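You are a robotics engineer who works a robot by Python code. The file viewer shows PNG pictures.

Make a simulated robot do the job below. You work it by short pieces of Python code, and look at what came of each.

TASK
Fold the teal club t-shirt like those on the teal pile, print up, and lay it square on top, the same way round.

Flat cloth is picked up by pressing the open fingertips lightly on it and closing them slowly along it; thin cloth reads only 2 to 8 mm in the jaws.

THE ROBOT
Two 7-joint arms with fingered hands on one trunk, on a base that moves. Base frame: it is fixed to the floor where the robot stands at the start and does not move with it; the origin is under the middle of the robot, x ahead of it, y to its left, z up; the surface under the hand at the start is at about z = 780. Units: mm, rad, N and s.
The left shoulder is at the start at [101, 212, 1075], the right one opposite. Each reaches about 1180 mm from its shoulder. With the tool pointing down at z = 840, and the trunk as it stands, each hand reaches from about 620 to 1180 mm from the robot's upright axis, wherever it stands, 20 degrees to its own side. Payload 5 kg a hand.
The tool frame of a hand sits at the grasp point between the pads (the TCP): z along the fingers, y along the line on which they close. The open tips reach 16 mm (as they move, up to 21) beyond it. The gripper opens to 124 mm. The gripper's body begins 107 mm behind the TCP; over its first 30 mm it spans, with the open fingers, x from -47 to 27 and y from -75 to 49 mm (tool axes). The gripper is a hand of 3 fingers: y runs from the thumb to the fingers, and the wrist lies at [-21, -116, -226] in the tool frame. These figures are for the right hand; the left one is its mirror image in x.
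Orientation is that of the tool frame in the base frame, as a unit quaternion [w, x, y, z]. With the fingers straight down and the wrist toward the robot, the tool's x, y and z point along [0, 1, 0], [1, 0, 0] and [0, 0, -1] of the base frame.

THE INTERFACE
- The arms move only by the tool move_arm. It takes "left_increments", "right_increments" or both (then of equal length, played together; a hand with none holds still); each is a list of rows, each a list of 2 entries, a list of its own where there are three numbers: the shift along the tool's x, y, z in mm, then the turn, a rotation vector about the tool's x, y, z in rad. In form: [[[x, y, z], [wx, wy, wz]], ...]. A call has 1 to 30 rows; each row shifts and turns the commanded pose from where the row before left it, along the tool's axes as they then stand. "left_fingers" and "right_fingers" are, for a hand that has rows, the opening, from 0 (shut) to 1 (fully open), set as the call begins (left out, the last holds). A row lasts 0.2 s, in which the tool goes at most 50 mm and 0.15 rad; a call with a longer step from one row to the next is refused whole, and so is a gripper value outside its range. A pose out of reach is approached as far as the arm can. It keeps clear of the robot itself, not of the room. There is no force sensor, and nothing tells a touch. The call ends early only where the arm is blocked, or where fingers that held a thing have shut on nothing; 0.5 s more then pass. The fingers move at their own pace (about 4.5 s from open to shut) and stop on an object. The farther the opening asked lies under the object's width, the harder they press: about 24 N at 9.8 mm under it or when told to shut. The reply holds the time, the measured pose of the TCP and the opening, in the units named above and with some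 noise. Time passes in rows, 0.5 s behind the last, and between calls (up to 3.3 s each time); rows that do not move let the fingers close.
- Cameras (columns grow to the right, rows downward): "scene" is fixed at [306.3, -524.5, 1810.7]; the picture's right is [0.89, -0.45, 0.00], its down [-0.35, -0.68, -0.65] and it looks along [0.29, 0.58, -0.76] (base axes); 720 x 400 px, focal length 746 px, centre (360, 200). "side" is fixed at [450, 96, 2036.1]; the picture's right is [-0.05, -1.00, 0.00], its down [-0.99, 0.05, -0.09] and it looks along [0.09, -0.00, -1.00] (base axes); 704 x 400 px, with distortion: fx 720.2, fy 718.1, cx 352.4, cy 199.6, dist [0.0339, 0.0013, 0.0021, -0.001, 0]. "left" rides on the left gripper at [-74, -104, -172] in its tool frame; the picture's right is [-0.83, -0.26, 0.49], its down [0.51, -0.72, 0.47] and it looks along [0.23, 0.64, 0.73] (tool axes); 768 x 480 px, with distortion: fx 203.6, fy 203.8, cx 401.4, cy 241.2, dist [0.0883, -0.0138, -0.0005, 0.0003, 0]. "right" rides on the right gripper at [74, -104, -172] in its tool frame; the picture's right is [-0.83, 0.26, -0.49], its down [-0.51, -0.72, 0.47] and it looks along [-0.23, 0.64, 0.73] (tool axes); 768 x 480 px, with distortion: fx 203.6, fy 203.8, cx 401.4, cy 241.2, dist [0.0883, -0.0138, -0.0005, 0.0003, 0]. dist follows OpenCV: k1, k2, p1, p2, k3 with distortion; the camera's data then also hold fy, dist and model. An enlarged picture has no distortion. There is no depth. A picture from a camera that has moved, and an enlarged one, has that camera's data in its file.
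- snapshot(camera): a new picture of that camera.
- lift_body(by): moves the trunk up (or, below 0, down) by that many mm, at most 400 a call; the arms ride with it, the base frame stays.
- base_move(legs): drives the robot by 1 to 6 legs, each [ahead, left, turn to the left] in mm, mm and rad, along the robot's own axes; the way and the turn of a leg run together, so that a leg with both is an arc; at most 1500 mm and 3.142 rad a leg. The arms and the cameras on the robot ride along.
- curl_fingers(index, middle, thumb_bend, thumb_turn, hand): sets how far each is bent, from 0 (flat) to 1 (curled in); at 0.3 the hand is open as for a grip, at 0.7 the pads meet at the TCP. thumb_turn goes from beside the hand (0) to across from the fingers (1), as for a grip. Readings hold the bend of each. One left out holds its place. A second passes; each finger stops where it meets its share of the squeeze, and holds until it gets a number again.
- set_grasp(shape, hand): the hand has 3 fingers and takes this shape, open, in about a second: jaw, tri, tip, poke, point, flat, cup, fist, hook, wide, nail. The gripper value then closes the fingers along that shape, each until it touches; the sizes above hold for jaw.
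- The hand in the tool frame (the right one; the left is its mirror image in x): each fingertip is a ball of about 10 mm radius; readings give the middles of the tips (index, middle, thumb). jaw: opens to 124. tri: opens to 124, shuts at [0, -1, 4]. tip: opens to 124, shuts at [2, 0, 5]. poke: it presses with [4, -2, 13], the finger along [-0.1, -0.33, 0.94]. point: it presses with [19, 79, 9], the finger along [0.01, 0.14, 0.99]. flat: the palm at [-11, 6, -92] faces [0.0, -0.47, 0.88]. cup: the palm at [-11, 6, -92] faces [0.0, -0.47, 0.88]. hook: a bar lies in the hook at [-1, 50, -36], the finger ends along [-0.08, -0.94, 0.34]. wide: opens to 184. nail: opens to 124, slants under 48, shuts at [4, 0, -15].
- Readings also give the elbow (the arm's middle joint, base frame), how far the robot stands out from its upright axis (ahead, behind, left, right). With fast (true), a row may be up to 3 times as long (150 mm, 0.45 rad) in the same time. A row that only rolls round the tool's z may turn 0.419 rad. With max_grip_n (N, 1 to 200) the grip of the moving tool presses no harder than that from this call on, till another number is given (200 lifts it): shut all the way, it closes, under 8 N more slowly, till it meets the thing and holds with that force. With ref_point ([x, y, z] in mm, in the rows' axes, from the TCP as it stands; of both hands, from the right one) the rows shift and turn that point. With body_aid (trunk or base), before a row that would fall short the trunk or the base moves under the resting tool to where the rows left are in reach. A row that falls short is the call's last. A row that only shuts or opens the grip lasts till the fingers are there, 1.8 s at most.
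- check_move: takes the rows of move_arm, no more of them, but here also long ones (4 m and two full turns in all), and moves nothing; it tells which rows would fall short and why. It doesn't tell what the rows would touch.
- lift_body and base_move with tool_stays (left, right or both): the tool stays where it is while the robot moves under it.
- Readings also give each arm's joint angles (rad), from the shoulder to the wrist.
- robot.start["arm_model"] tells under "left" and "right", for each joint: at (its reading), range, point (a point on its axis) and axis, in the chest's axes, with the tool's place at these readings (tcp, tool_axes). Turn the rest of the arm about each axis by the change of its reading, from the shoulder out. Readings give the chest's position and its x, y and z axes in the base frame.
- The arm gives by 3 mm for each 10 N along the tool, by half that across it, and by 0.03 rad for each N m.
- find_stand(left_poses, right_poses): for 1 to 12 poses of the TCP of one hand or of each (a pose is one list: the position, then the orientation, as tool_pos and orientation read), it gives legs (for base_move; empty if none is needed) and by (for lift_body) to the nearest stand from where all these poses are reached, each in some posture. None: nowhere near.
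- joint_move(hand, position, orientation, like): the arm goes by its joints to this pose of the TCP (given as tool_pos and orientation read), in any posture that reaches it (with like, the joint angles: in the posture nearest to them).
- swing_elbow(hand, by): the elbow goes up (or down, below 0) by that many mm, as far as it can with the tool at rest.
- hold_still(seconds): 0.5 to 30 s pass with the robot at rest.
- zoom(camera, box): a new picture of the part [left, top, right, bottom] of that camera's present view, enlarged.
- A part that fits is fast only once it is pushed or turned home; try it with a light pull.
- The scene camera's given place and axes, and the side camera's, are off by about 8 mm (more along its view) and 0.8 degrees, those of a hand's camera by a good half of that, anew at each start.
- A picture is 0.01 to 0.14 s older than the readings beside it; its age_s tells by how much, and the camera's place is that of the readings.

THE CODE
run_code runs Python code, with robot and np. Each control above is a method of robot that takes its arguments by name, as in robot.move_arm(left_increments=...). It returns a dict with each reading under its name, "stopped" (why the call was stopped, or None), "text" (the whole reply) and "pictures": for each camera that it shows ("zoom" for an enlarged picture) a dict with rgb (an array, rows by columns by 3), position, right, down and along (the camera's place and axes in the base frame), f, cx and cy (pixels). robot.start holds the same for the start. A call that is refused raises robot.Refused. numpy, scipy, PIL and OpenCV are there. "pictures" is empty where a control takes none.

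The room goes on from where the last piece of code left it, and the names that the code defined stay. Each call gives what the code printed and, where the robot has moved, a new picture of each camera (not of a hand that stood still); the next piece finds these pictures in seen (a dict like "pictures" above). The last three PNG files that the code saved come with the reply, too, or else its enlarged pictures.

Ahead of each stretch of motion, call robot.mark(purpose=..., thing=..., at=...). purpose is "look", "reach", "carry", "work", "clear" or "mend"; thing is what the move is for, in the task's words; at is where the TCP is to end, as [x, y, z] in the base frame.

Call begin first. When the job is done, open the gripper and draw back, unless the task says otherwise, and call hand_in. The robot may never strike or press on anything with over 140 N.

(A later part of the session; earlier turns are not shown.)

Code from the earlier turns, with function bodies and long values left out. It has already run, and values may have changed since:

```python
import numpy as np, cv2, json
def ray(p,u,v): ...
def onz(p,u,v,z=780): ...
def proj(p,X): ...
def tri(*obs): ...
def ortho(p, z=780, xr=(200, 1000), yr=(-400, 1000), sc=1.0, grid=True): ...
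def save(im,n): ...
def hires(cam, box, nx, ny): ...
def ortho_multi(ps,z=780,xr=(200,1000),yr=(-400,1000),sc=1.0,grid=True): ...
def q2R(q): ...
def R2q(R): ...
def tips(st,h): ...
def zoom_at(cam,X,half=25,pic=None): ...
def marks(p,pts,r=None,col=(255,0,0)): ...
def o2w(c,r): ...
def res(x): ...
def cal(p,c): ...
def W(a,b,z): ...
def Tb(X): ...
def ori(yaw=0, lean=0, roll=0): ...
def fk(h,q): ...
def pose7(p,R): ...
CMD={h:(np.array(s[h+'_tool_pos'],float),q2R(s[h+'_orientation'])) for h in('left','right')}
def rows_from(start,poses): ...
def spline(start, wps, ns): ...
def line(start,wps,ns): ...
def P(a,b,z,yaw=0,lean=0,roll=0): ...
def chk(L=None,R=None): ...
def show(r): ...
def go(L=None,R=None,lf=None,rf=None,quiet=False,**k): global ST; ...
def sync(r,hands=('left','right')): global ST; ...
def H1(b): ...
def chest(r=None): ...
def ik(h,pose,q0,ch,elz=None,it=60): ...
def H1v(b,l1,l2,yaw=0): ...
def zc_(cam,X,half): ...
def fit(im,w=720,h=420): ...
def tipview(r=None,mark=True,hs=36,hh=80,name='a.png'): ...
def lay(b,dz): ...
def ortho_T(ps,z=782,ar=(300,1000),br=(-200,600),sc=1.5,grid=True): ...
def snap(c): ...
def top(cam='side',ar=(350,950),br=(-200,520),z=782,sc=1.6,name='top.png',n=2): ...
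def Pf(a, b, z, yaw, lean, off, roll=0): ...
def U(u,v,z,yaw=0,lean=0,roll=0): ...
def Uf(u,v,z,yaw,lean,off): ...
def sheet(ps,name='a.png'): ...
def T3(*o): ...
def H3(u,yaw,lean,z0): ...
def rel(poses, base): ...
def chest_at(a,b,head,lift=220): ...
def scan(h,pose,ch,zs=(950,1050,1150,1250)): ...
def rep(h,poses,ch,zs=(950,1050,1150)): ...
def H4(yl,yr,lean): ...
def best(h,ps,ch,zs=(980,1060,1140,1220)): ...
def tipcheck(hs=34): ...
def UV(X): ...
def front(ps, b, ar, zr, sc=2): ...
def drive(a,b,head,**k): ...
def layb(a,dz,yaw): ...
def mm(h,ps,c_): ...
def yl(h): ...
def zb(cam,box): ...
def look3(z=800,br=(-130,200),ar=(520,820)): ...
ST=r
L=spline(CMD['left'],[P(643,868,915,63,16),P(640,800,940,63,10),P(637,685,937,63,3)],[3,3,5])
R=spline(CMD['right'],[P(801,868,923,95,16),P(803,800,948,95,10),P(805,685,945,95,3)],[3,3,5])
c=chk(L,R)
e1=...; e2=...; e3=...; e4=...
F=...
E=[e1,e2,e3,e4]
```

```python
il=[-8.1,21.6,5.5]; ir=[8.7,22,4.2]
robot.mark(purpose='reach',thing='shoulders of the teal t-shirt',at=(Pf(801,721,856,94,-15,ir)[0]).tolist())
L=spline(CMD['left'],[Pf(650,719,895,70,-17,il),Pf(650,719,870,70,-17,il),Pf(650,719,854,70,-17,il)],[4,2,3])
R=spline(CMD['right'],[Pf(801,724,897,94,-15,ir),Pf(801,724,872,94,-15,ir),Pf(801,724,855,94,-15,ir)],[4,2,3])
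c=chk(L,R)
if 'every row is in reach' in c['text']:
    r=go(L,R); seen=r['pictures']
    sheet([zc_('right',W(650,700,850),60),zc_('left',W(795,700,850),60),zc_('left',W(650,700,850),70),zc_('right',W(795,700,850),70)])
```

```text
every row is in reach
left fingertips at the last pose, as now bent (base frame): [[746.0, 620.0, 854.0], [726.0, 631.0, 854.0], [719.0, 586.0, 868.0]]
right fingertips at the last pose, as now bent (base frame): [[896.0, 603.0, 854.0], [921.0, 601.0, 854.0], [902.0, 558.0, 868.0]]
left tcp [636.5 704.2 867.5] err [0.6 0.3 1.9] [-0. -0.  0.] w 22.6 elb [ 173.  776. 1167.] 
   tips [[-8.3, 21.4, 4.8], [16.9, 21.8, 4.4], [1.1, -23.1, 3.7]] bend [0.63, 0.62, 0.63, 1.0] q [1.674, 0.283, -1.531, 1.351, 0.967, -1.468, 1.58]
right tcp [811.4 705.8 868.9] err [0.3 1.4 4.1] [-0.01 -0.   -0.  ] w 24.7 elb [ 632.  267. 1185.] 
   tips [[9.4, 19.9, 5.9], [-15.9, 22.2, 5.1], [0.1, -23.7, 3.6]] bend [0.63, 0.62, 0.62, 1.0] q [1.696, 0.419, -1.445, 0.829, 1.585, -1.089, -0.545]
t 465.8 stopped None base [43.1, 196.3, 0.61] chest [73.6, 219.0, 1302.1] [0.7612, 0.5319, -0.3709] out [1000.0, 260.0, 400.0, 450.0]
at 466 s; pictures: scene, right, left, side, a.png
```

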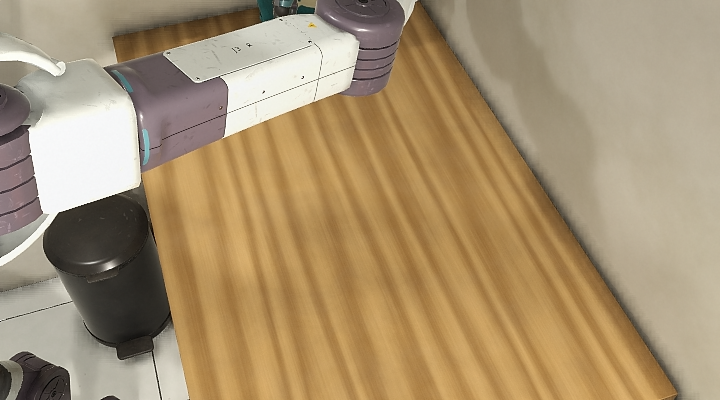

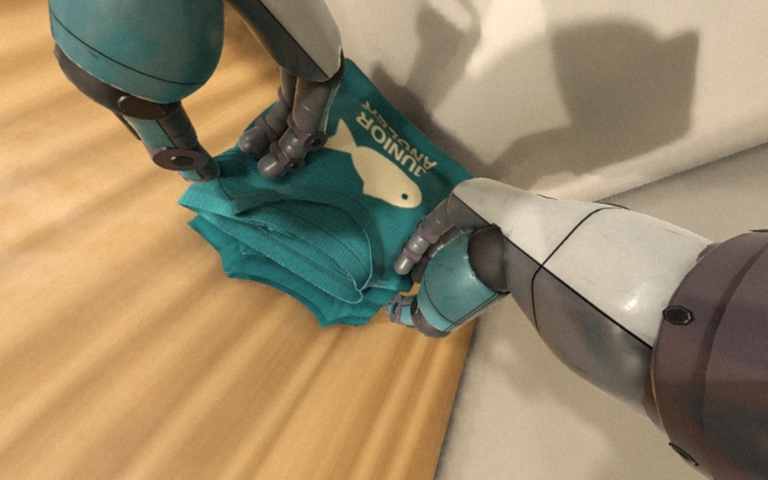

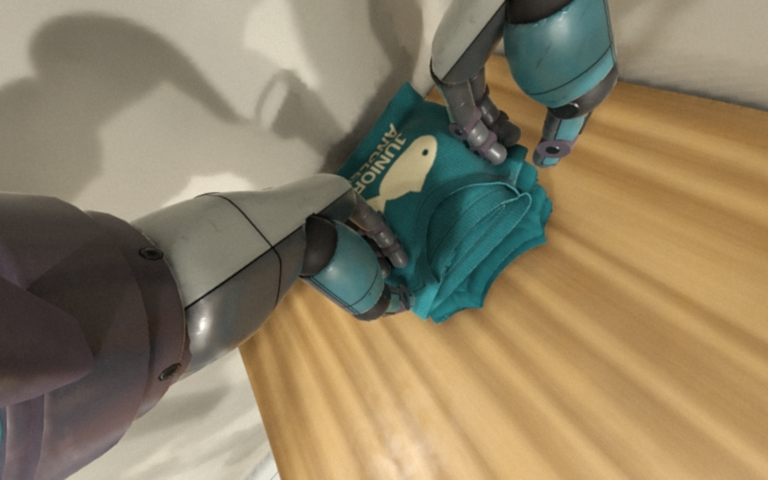

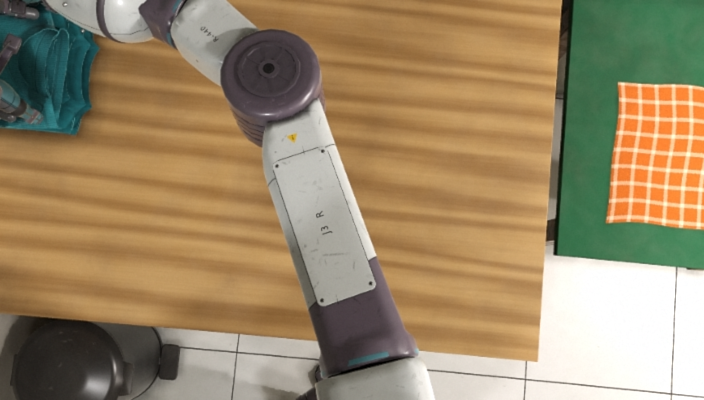

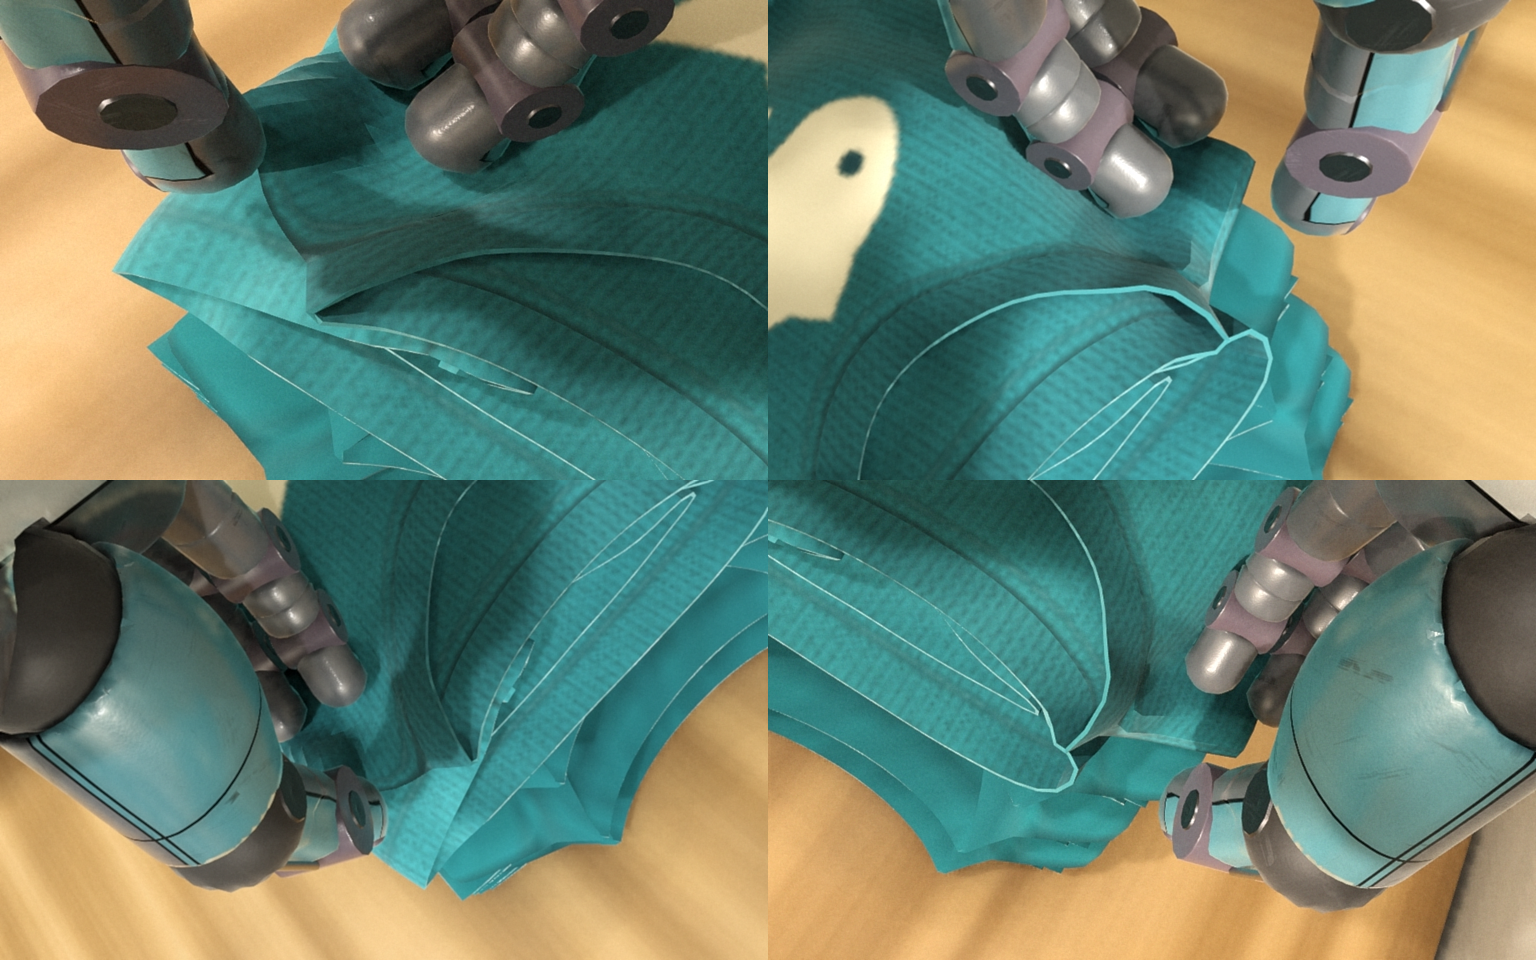

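```python
robot.mark(purpose='work',thing='shoulders of the teal t-shirt',at=(Pf(801,706,857.5,94,-15,ir)[0]).tolist())
h0=zb('side',[20,40,120,140])
L=line(CMD['left'],[Pf(650,718,855,70,-17,il),Pf(650.5,701,855,70,-17,il)],[1,4])
R=line(CMD['right'],[Pf(801,723,857.5,94,-15,ir),Pf(800.5,706,857.5,94,-15,ir)],[1,4])
r=go(L,R); seen=r['pictures']
h1=zb('side',[20,40,120,140])
sheet([zc_('right',W(680,720,850),100),zc_('left',W(770,720,850),100),h0,h1])
```

```text
left tcp [636.6 685.4 867.3] err [ 0.3 -0.5  0.7] [-0. -0.  0.] w 23.3 elb [ 178.  772. 1164.] 
   tips [[-8.8, 22.2, 4.9], [16.9, 21.8, 4.4], [1.1, -23.1, 3.7]] bend [0.62, 0.62, 0.63, 1.0] q [1.669, 0.272, -1.531, 1.377, 0.956, -1.489, 1.611]
right tcp [811.1 686.9 870. ] err [0.5 0.4 2.7] [-0.  0. -0.] w 25.2 elb [ 642.  243. 1189.] 
   tips [[7.8, 23.2, 5.4], [-15.9, 22.2, 5.1], [0.1, -23.7, 3.6]] bend [0.61, 0.62, 0.61, 1.0] q [1.703, 0.475, -1.473, 0.911, 1.595, -1.077, -0.515]
t 468.0 stopped None base [43.2, 196.3, 0.609] chest [74.5, 219.2, 1301.8] [0.761, 0.5316, -0.3718] out [980.0, 260.0, 390.0, 480.0]
at 469 s; pictures: scene, right, left, side, a.png
```

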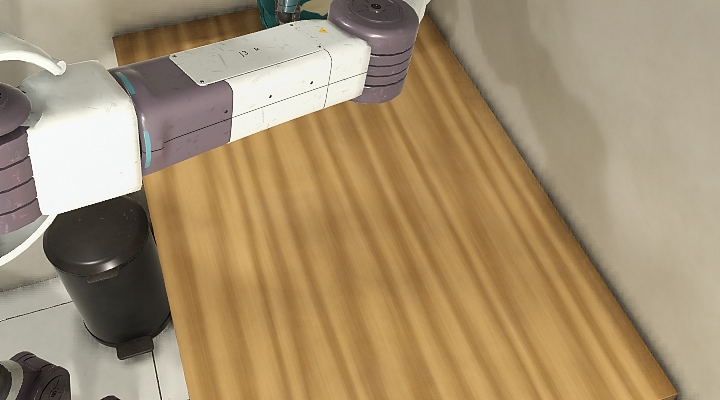

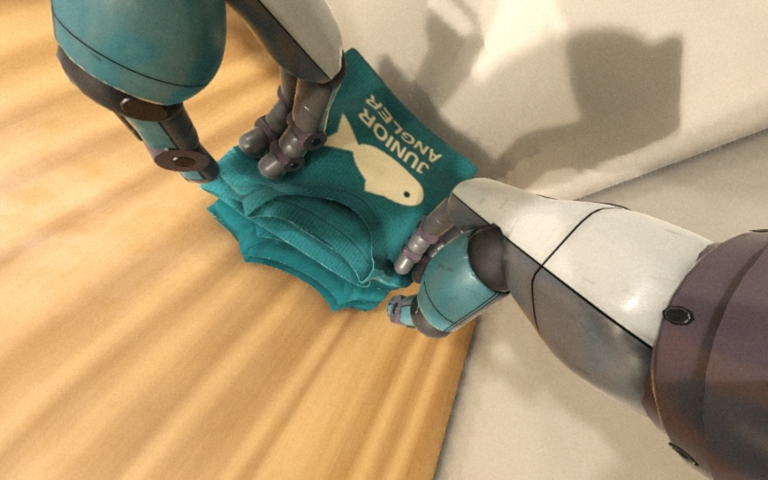

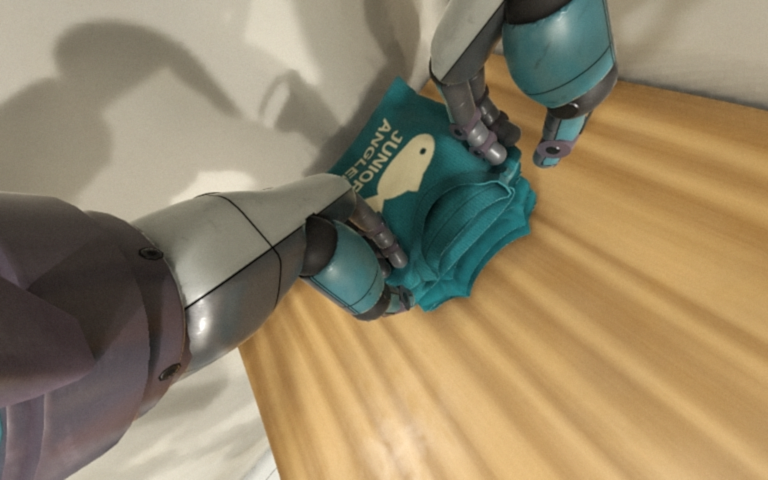

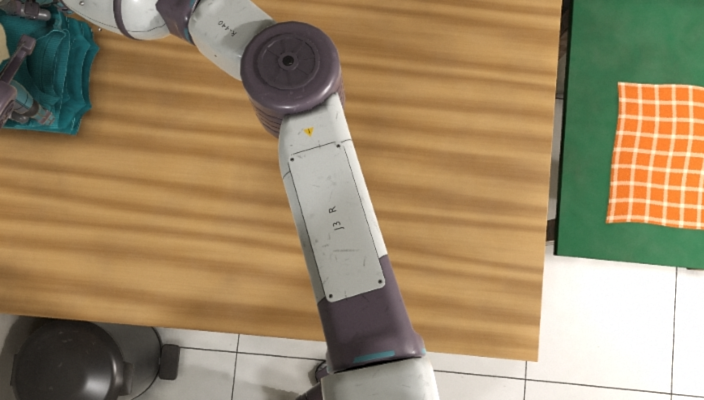

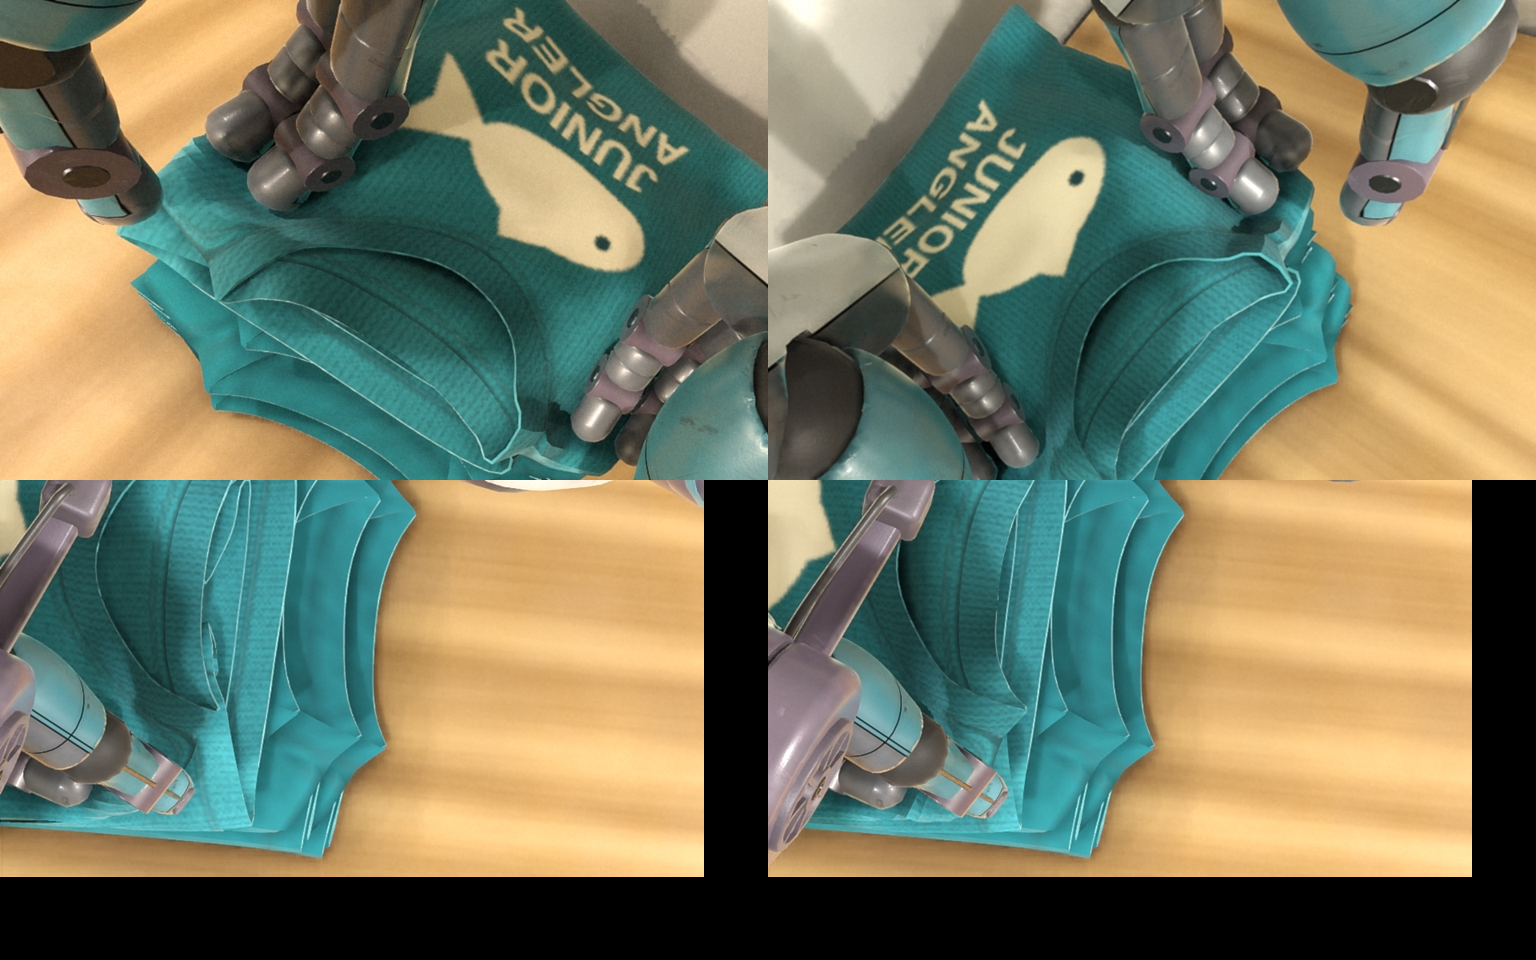

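```python
robot.mark(purpose='work',thing='shoulders of the teal t-shirt',at=(Pf(800,688,857,94,-15,ir)[0]).tolist())
L=line(CMD['left'],[Pf(651,682,853.5,70,-17,il)],[4])
R=line(CMD['right'],[Pf(800,688,857,94,-15,ir)],[4])
r=go(L,R); seen=r['pictures']
h2=zb('side',[0,0,170,150])
sheet([zc_('right',W(680,720,850),120),zc_('left',W(770,720,850),120),zc_('left',W(780,660,850),50),h2])
```

```text
left tcp [637.2 666.8 865.9] err [ 0.3 -0.1  0.8] [-0. -0.  0.] w 23.5 elb [ 183.  768. 1165.] 
   tips [[-8.6, 21.8, 5.6], [15.0, 22.3, 5.4], [1.1, -23.1, 3.7]] bend [0.62, 0.62, 0.63, 1.0] q [1.669, 0.257, -1.545, 1.395, 0.96, -1.496, 1.644]
right tcp [810.4 669.3 869.1] err [0.3 0.8 2.3] [-0. -0. -0.] w 25.2 elb [ 649.  222. 1188.] 
   tips [[8.7, 22.9, 5.8], [-15.9, 22.2, 5.1], [0.1, -23.7, 3.6]] bend [0.61, 0.62, 0.61, 1.0] q [1.693, 0.52, -1.471, 0.974, 1.585, -1.073, -0.494]
t 470.6 stopped None base [43.2, 196.3, 0.609] chest [73.9, 219.2, 1302.4] [0.7614, 0.5319, -0.3706] out [970.0, 260.0, 380.0, 500.0]
at 471 s; pictures: scene, right, left, side, a.png
```

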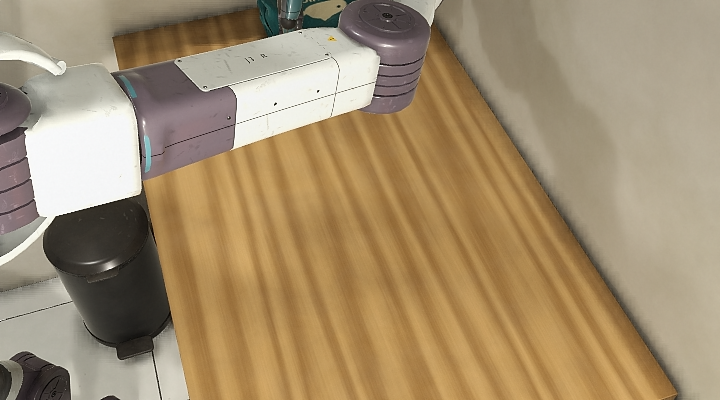

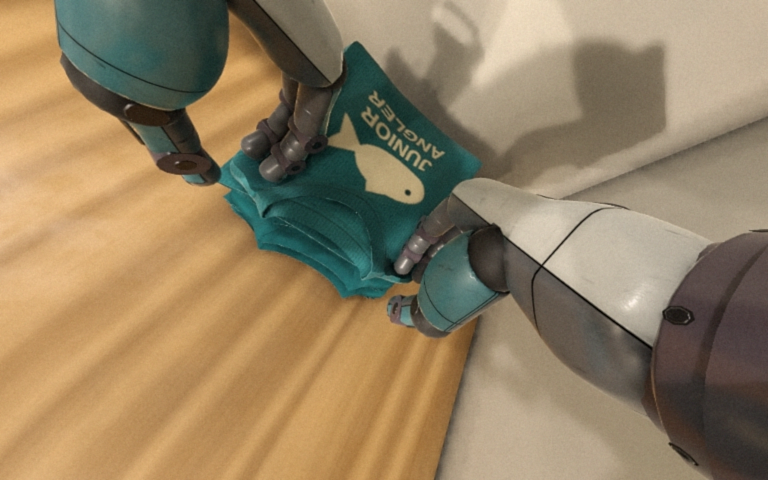

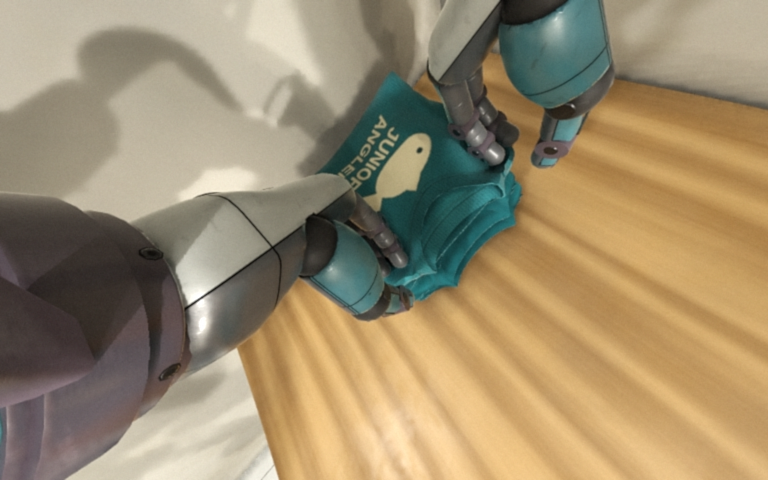

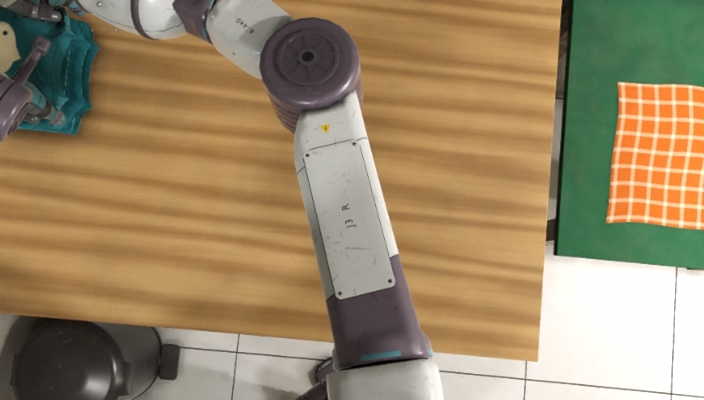

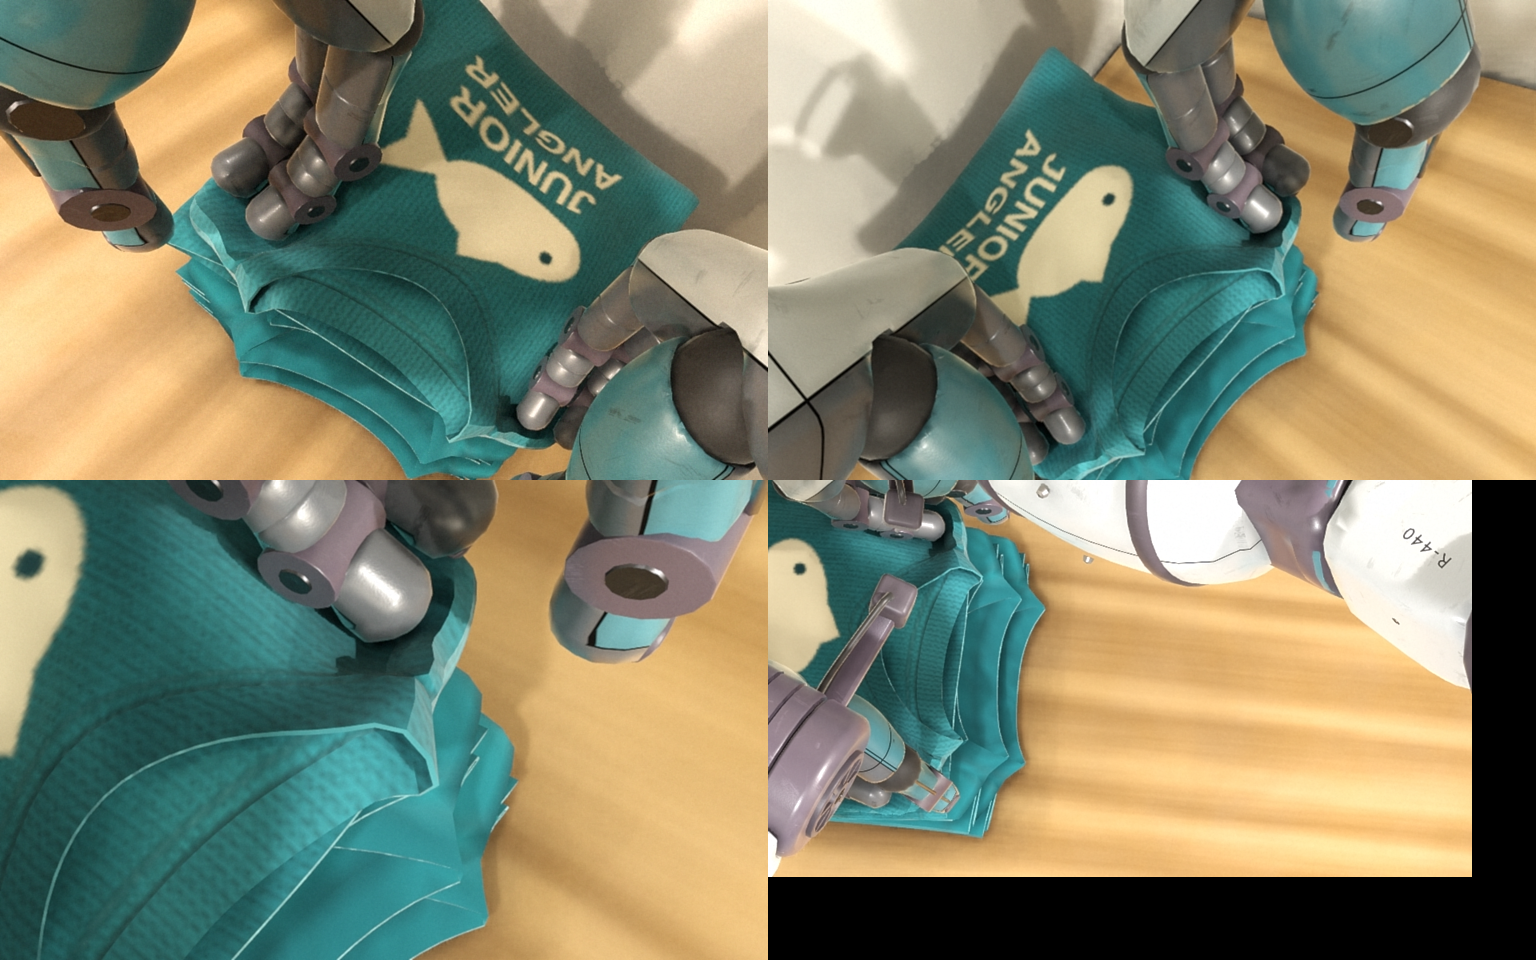

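```python
show(ST)
robot.mark(purpose='clear',thing='teal club t-shirt',at=W(815,600,960).tolist())
L=spline(CMD['left'],[Pf(651,682,885,70,-16,il),P(625,640,940,66,-8),P(605,590,955,62,-3)],[3,3,3])
R=spline(CMD['right'],[Pf(800,688,888,94,-14,ir),P(812,640,946,93,-6),P(815,585,962,92,0)],[3,3,3])
c=chk(L,R)
if 'every row is in reach' in c['text']:
    r=go(L,R); seen=r['pictures']
    e1=zc_('left',W(730,750,860),90); e2=zc_('right',W(710,750,860),90); e3=zb('scene',[240,0,420,100]); e4=zb('side',[0,0,170,150])
    sheet([e1,e2,e3,e4])
```

```text
left tcp [637.2 666.8 865.9] err [ 0.3 -0.1  0.8] [-0. -0.  0.] w 23.5 elb [ 183.  768. 1165.] 
   tips [[-8.6, 21.8, 5.6], [15.0, 22.3, 5.4], [1.1, -23.1, 3.7]] bend [0.62, 0.62, 0.63, 1.0] q [1.669, 0.257, -1.545, 1.395, 0.96, -1.496, 1.644]
right tcp [810.4 669.3 869.1] err [0.3 0.8 2.3] [-0. -0. -0.] w 25.2 elb [ 649.  222. 1188.] 
   tips [[8.7, 22.9, 5.8], [-15.9, 22.2, 5.1], [0.1, -23.7, 3.6]] bend [0.61, 0.62, 0.61, 1.0] q [1.693, 0.52, -1.471, 0.974, 1.585, -1.073, -0.494]
t 470.6 stopped None base [43.2, 196.3, 0.609] chest [73.9, 219.2, 1302.4] [0.7614, 0.5319, -0.3706] out [970.0, 260.0, 380.0, 500.0]
every row is in reach
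left fingertips at the last pose, as now bent (base frame): [[703.0, 510.0, 948.0], [683.0, 525.0, 948.0], [669.0, 480.0, 952.0]]
right fingertips at the last pose, as now bent (base frame): [[885.0, 486.0, 957.0], [909.0, 483.0, 957.0], [888.0, 439.0, 959.0]]
left tcp [605.3 591.  953.9] err [ 0.3  1.  -1.1] [ 0.   -0.01  0.  ] w 23.8 elb [ 186.  779. 1211.] 
   tips [[-9.2, 22.5, 5.1], [14.9, 21.5, 3.6], [1.1, -23.1, 3.7]] bend [0.62, 0.62, 0.63, 1.0] q [1.775, 0.269, -1.6, 1.752, 0.812, -1.667, 1.803]
right tcp [816.  585.4 962.3] err [1.  0.4 0.3] [-0. -0.  0.] w 26.2 elb [ 672.   60. 1209.] 
   tips [[7.5, 22.1, 4.5], [-15.9, 22.2, 5.1], [0.1, -23.7, 3.6]] bend [0.62, 0.62, 0.61, 1.0] q [1.67, 0.864, -1.354, 1.389, 1.644, -0.935, -0.429]
t 473.8 stopped None base [43.2, 196.3, 0.61] chest [74.8, 220.3, 1302.2] [0.761, 0.5316, -0.372] out [920.0, 260.0, 370.0, 640.0]
at 474 s; pictures: scene, right, left, side, a.png
```

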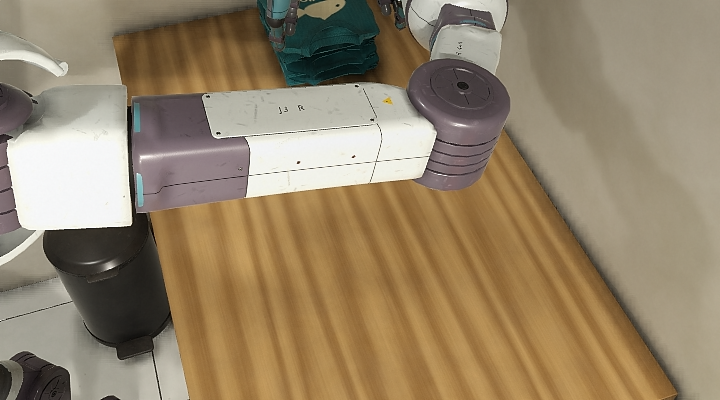

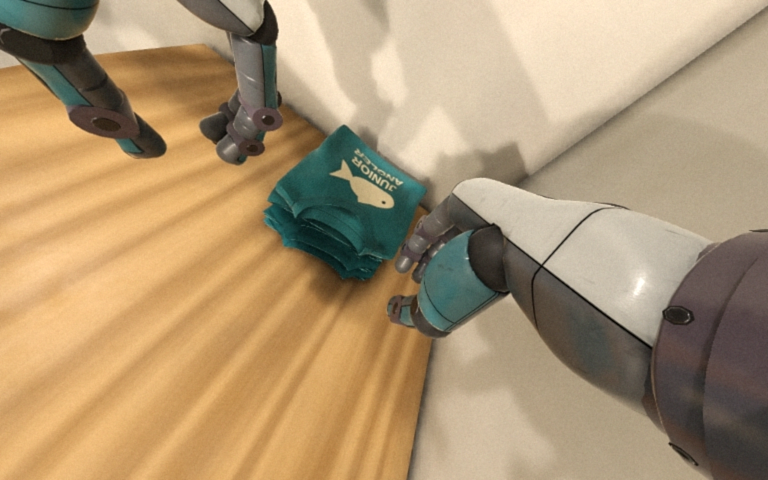

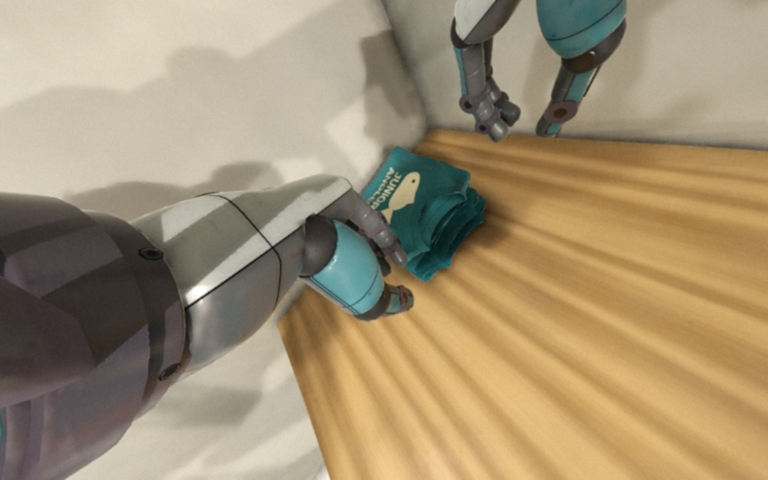

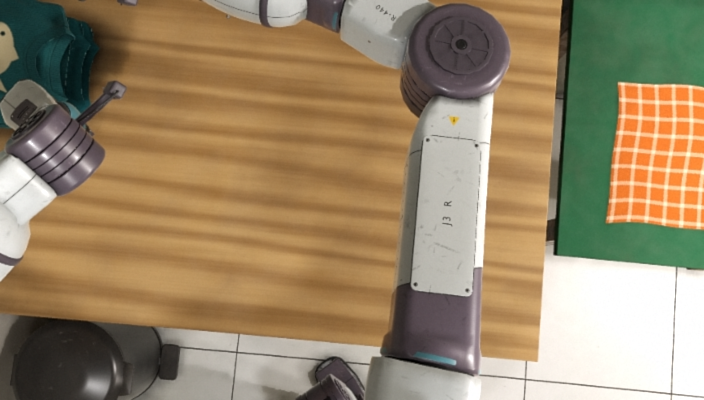

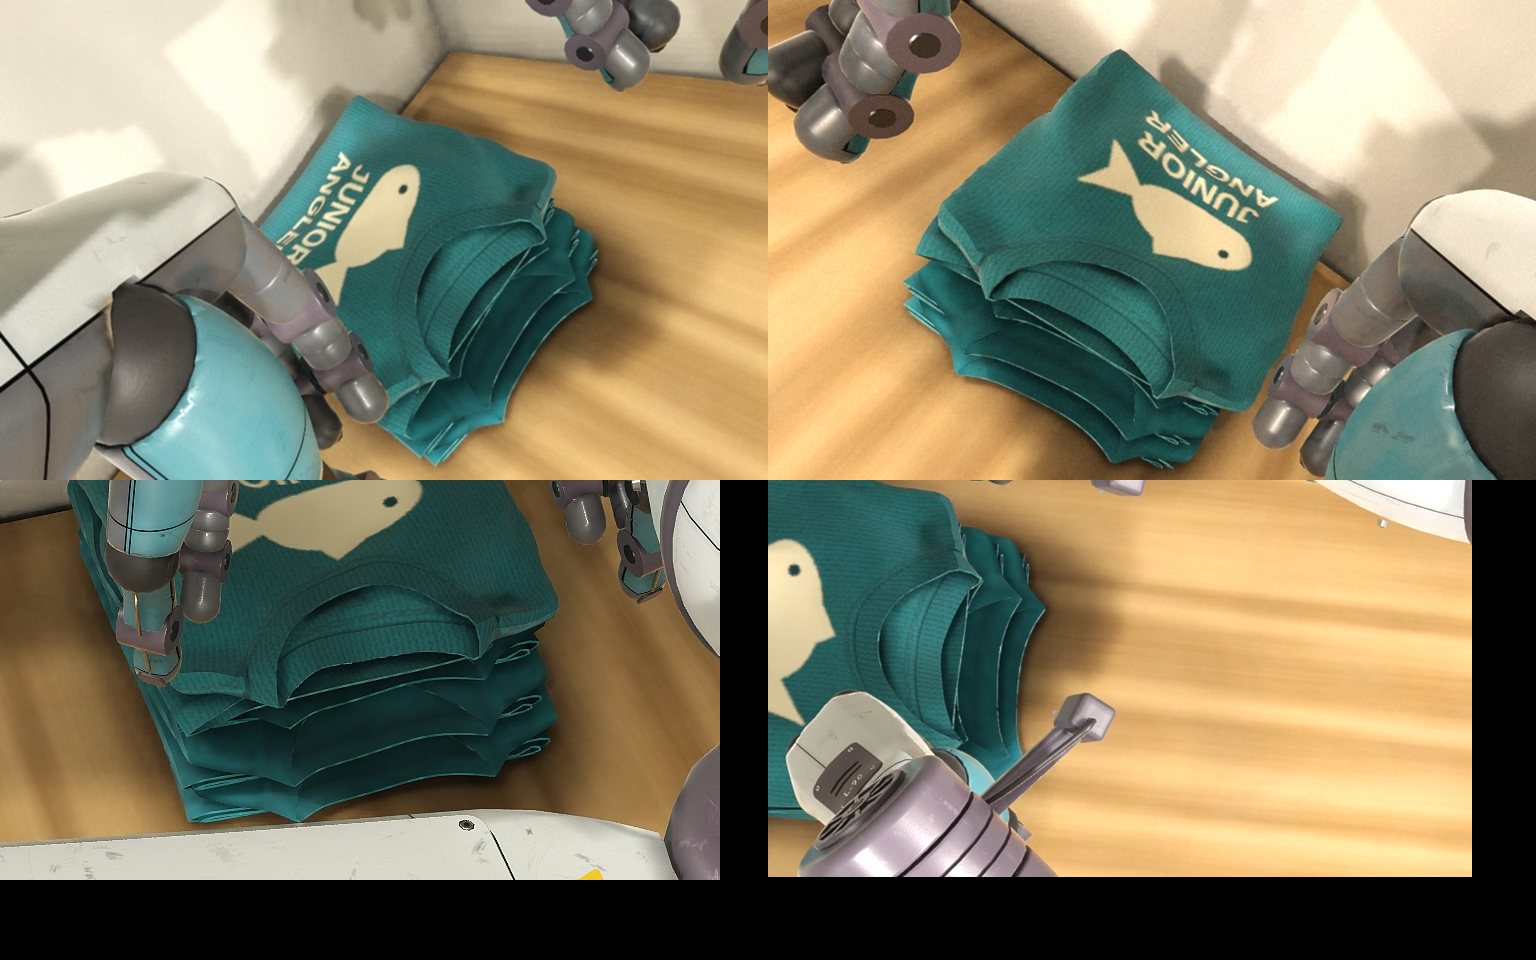

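```python
F={'farnose':[(359,96),(573,217),None,None],'farsh':[(555,170),(478,410),(558,128),(183,17)],'nearcol':[(448,374),(221,299),(278,228),(199,263)],
'farcol':[(545,243),(393,398),(481,178),(211,98)],'eye':[(402,189),(455,254),(390,21),(26,90)],'fin':[(404,247),(385,252),(335,79),(67,156)],
'nearhem':[None,(149,251),(187,255),None],'pile bottom near collar':[(503,423),(189,373),(299,341),None],'pile bottom far collar':[(592,298),(345,463),(496,297),(278,129)]}
E=[e1,e2,e3,e4]
for k,v in F.items():
    print(k,end=' '); T3(*[(e,*x) for e,x in zip(E,v) if x])
    if v[2] and v[3]: print('   fixed',end=' '); T3((e3,*v[2]),(e4,*v[3]))
for z in (860,868,876,884): print(z,np.round(Tb(onz(e2,351,50,z))),np.round(Tb(onz(e2,573,217,z))),np.round(Tb(onz(e2,455,145,z))),np.round(Tb(onz(e2,174,205,z))))
save(np.hstack([ortho_T([e1],860,(580,870),(600,930),2.2),ortho_T([e2],868,(580,870),(600,930),2.2)]),'b.png')
sheet([zc_('left',W(740,760,860),55),zc_('right',W(715,760,860),70),zc_('right',W(640,670,850),35),zc_('left',W(800,670,850),30)])
```

```text
farnose [821.51 853.56 888.3 ] [array([-4.8, -4.9]), array([-4.3,  5.6])]
farsh [824.56 678.99 845.64] [array([-4.2, -2.2]), array([-4.8, 10.2]), array([-0.3, -4.1]), array([-3.4,  0.6])]
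   fixed [824.93 677.46 844.27] [array([ 1.4, -0.3]), array([-0.2,  1. ])]
nearcol [667.28 650.63 845.71] [array([-2.7, -1.3]), array([-8.3, 11.9]), array([-0.2, -4.3]), array([-6.5, -0.8])]
   fixed [666.51 645.98 846.89] [array([ 0.9, -0.1]), array([-0.1,  0.6])]
farcol [774.25 655.05 843.37] [array([-6.1, -5. ]), array([-6.2, 11.3]), array([-1.1, -1.5]), array([-2.8,  0.4])]
   fixed [774.38 653.09 843.88] [array([0.4, 0. ]), array([-0. ,  0.3])]
eye [760.15 755.61 874.83] [array([-3.6, -1.8]), array([-4.8,  8.2]), array([-0.5, -6. ]), array([-0.7, -0. ])]
   fixed [761.46 758.04 869.25] [array([ 0.7, -0.1]), array([-0. ,  0.5])]
fin [723.12 729.12 866.27] [array([-5.9, -1.4]), array([-5.6,  9.4]), array([ 1.7, -5.5]), array([-1. , -0.2])]
   fixed [723.35 730.61 861.94] [array([ 1.5, -0.3]), array([-0.2,  1.2])]
nearhem [620.62 666.1  831.17] [array([-0. ,  9.3]), array([-6.8, -7.4])]
pile bottom near collar [668.11 634.43 784.16] [array([-6.2, -4.1]), array([-4.2, 11. ]), array([-4.1, -2.4])]
pile bottom far collar [774.92 633.2  783.69] [array([-5.6, -1.3]), array([-4.1, 10.8]), array([-0.9, -2.3]), array([-3.4, -0.4])]
   fixed [774.64 630.65 784.29] [array([0.2, 0.1]), array([0. , 0.1])]
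860 [609. 910. 860.] [832. 908. 860.] [716. 889. 860.] [619. 686. 860.]
868 [613. 897. 868.] [830. 895. 868.] [717. 877. 868.] [623. 680. 868.]
876 [617. 884. 876.] [827. 883. 876.] [718. 865. 876.] [627. 674. 876.]
884 [621. 872. 884.] [825. 870. 884.] [719. 853. 884.] [630. 668. 884.]
at 474 s; pictures: b.png, a.png
```

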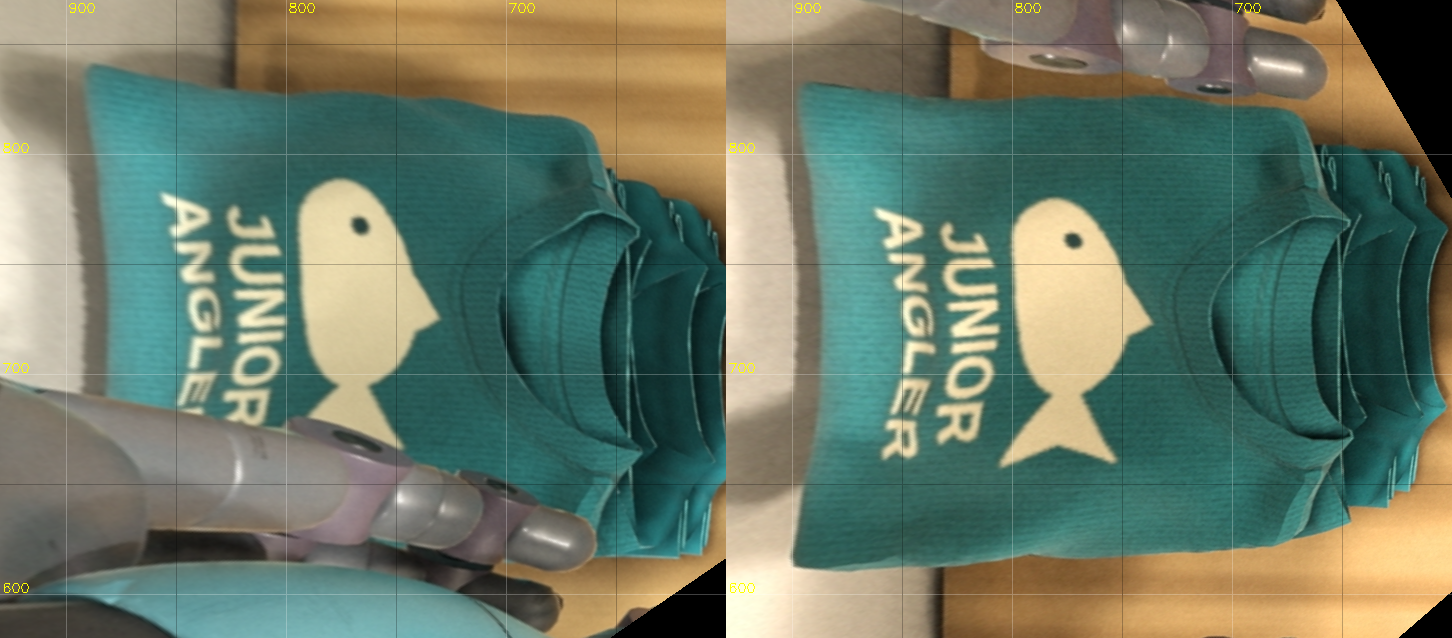

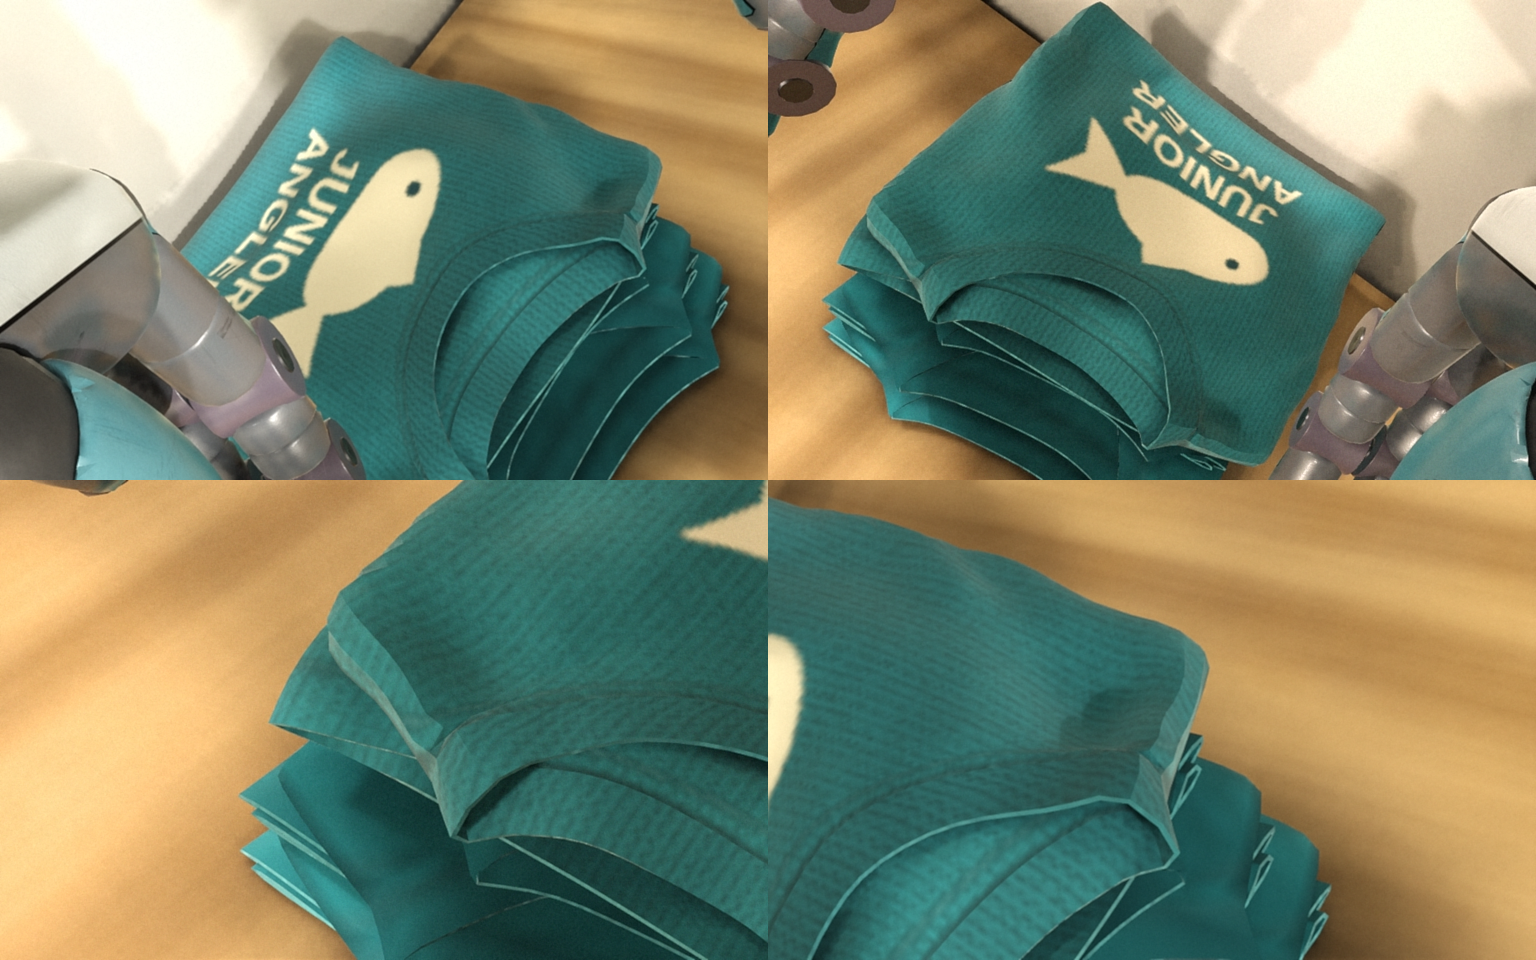

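```python
for k in ('eye','fin','farsh','farnose'):
    v=F[k]; print(k,end=' '); T3((e1,*v[0]),(e2,*v[1]))
ch=chest()
rep('left',[P(560,600,950,50,0),P(520,640,940,30,0),P(520,680,920,15,10),P(540,560,950,40,0)],ch,(1050,1130,1210))
rep('right',[P(740,400,960,75,0)],ch,(1100,1200))
```

```text
eye [759.7  754.58 878.04] [array([-5., -4.]), array([-3.8,  5.7])]
fin [723.2  725.96 871.73] [array([-6.2, -4.8]), array([-4.8,  7.2])]
farsh [823.04 678.75 849.28] [array([-6.5, -4.1]), array([-4.2,  7. ])]
farnose [821.51 853.56 888.3 ] [array([-4.8, -4.9]), array([-4.3,  5.6])]
  l [560. 600. 950.] el[ 113.  756. 1050.] m0.21j6 j6 -1.8 | el[ 121.  795. 1130.] m0.31j6 j6 -1.7 | el[ 134.  812. 1210.] m0.43j6 j6 -1.6
  l [520. 640. 940.] el[  27.  792. 1050.] m0.48j6 j6 -1.5 | el[  32.  830. 1130.] m0.50j4 j6 -1.4 | el[  45.  849. 1210.] m0.50j4 j6 -1.3
  l [520. 680. 920.] el[ -46.  806. 1050.] m0.50j4 j6 -1.1 | el[ -37.  844. 1130.] m0.50j4 j6 -1.0 | el[ -18.  863. 1210.] m0.50j4 j6 -0.9
  l [540. 560. 950.] el[ 102.  762. 1050.] m0.26j6 j6 -1.7 | el[ 112.  799. 1130.] m0.37j6 j6 -1.6 | el[ 127.  816. 1210.] m0.49j6 j6 -1.5
  r [740. 400. 960.] el[ 584. -127. 1100.] m0.56j4 j6 -1.1 | el[ 611. -144. 1200.] m0.56j4 j6 -0.9
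at 474 s; pictures: none, as the robot has not moved
```

```python
robot.mark(purpose='clear',thing='teal club t-shirt',at=W(740,250,985).tolist())
L=spline(CMD['left'],[P(580,470,975,42,-3)],[12])
R=spline(CMD['right'],[P(740,250,985,72,0)],[12])
rep('left',[L[5],L[-1]],chest(),(1130,1210)); rep('right',[R[-1]],chest(),(1130,1210))
c=chk(L,R)
if 'every row is in reach' in c['text']:
    r=go(L,R,lf=0.8,rf=0.8); seen=r['pictures']
    e1=zc_('left',W(730,750,850),60); e2=zc_('right',W(710,750,850),42); e3=zb('scene',[240,0,420,100]); e4=zb('side',[0,0,170,150])
    sheet([e1,e2,e3,e4])
```

```text
l [592. 530. 965.] el[ 185.  754. 1130.] m0.21j6 j6 -1.8 | el[ 197.  772. 1210.] m0.34j6 j6 -1.7
  l [580. 470. 975.] el[ 199.  743. 1130.] m0.22j6 j6 -1.8 | el[ 211.  761. 1210.] m0.36j6 j6 -1.7
  r [740. 250. 985.] el[ 507. -244. 1130.] m0.44j4 j6 -1.1 | el[ 521. -260. 1210.] m0.44j4 j6 -0.9
every row is in reach
left fingertips at the last pose, as now bent (base frame): [[664.0, 388.0, 969.0], [651.0, 408.0, 970.0], [621.0, 371.0, 972.0]]
right fingertips at the last pose, as now bent (base frame): [[771.0, 165.0, 980.0], [793.0, 155.0, 980.0], [758.0, 121.0, 982.0]]
left tcp [579.6 469.9 974.9] err [-0.4 -0.1 -0.1] [-0. -0. -0.] w 102.2 elb [ 211.  762. 1221.] 
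   tips [[-7.8, 59.0, 5.1], [16.4, 59.7, 5.7], [-0.5, -60.3, 3.6]] bend [0.38, 0.38, 0.37, 0.99] q [1.796, 0.206, -1.618, 1.93, 0.812, -1.632, 1.703]
right tcp [740.5 249.8 984.4] err [ 0.5 -0.2 -0.6] [ 0. -0. -0.] w 98.9 elb [ 536. -257. 1299.] 
   tips [[7.8, 59.5, 5.2], [-16.1, 59.4, 5.0], [-0.4, -60.1, 3.8]] bend [0.38, 0.38, 0.38, 0.99] q [1.527, 1.627, -1.358, 2.066, 1.536, -0.735, -0.082]
t 477.4 stopped None base [43.2, 196.3, 0.609] chest [74.5, 219.3, 1302.9] [0.7615, 0.532, -0.3702] out [690.0, 260.0, 340.0, 770.0]
at 477 s; pictures: scene, right, left, side, a.png
```

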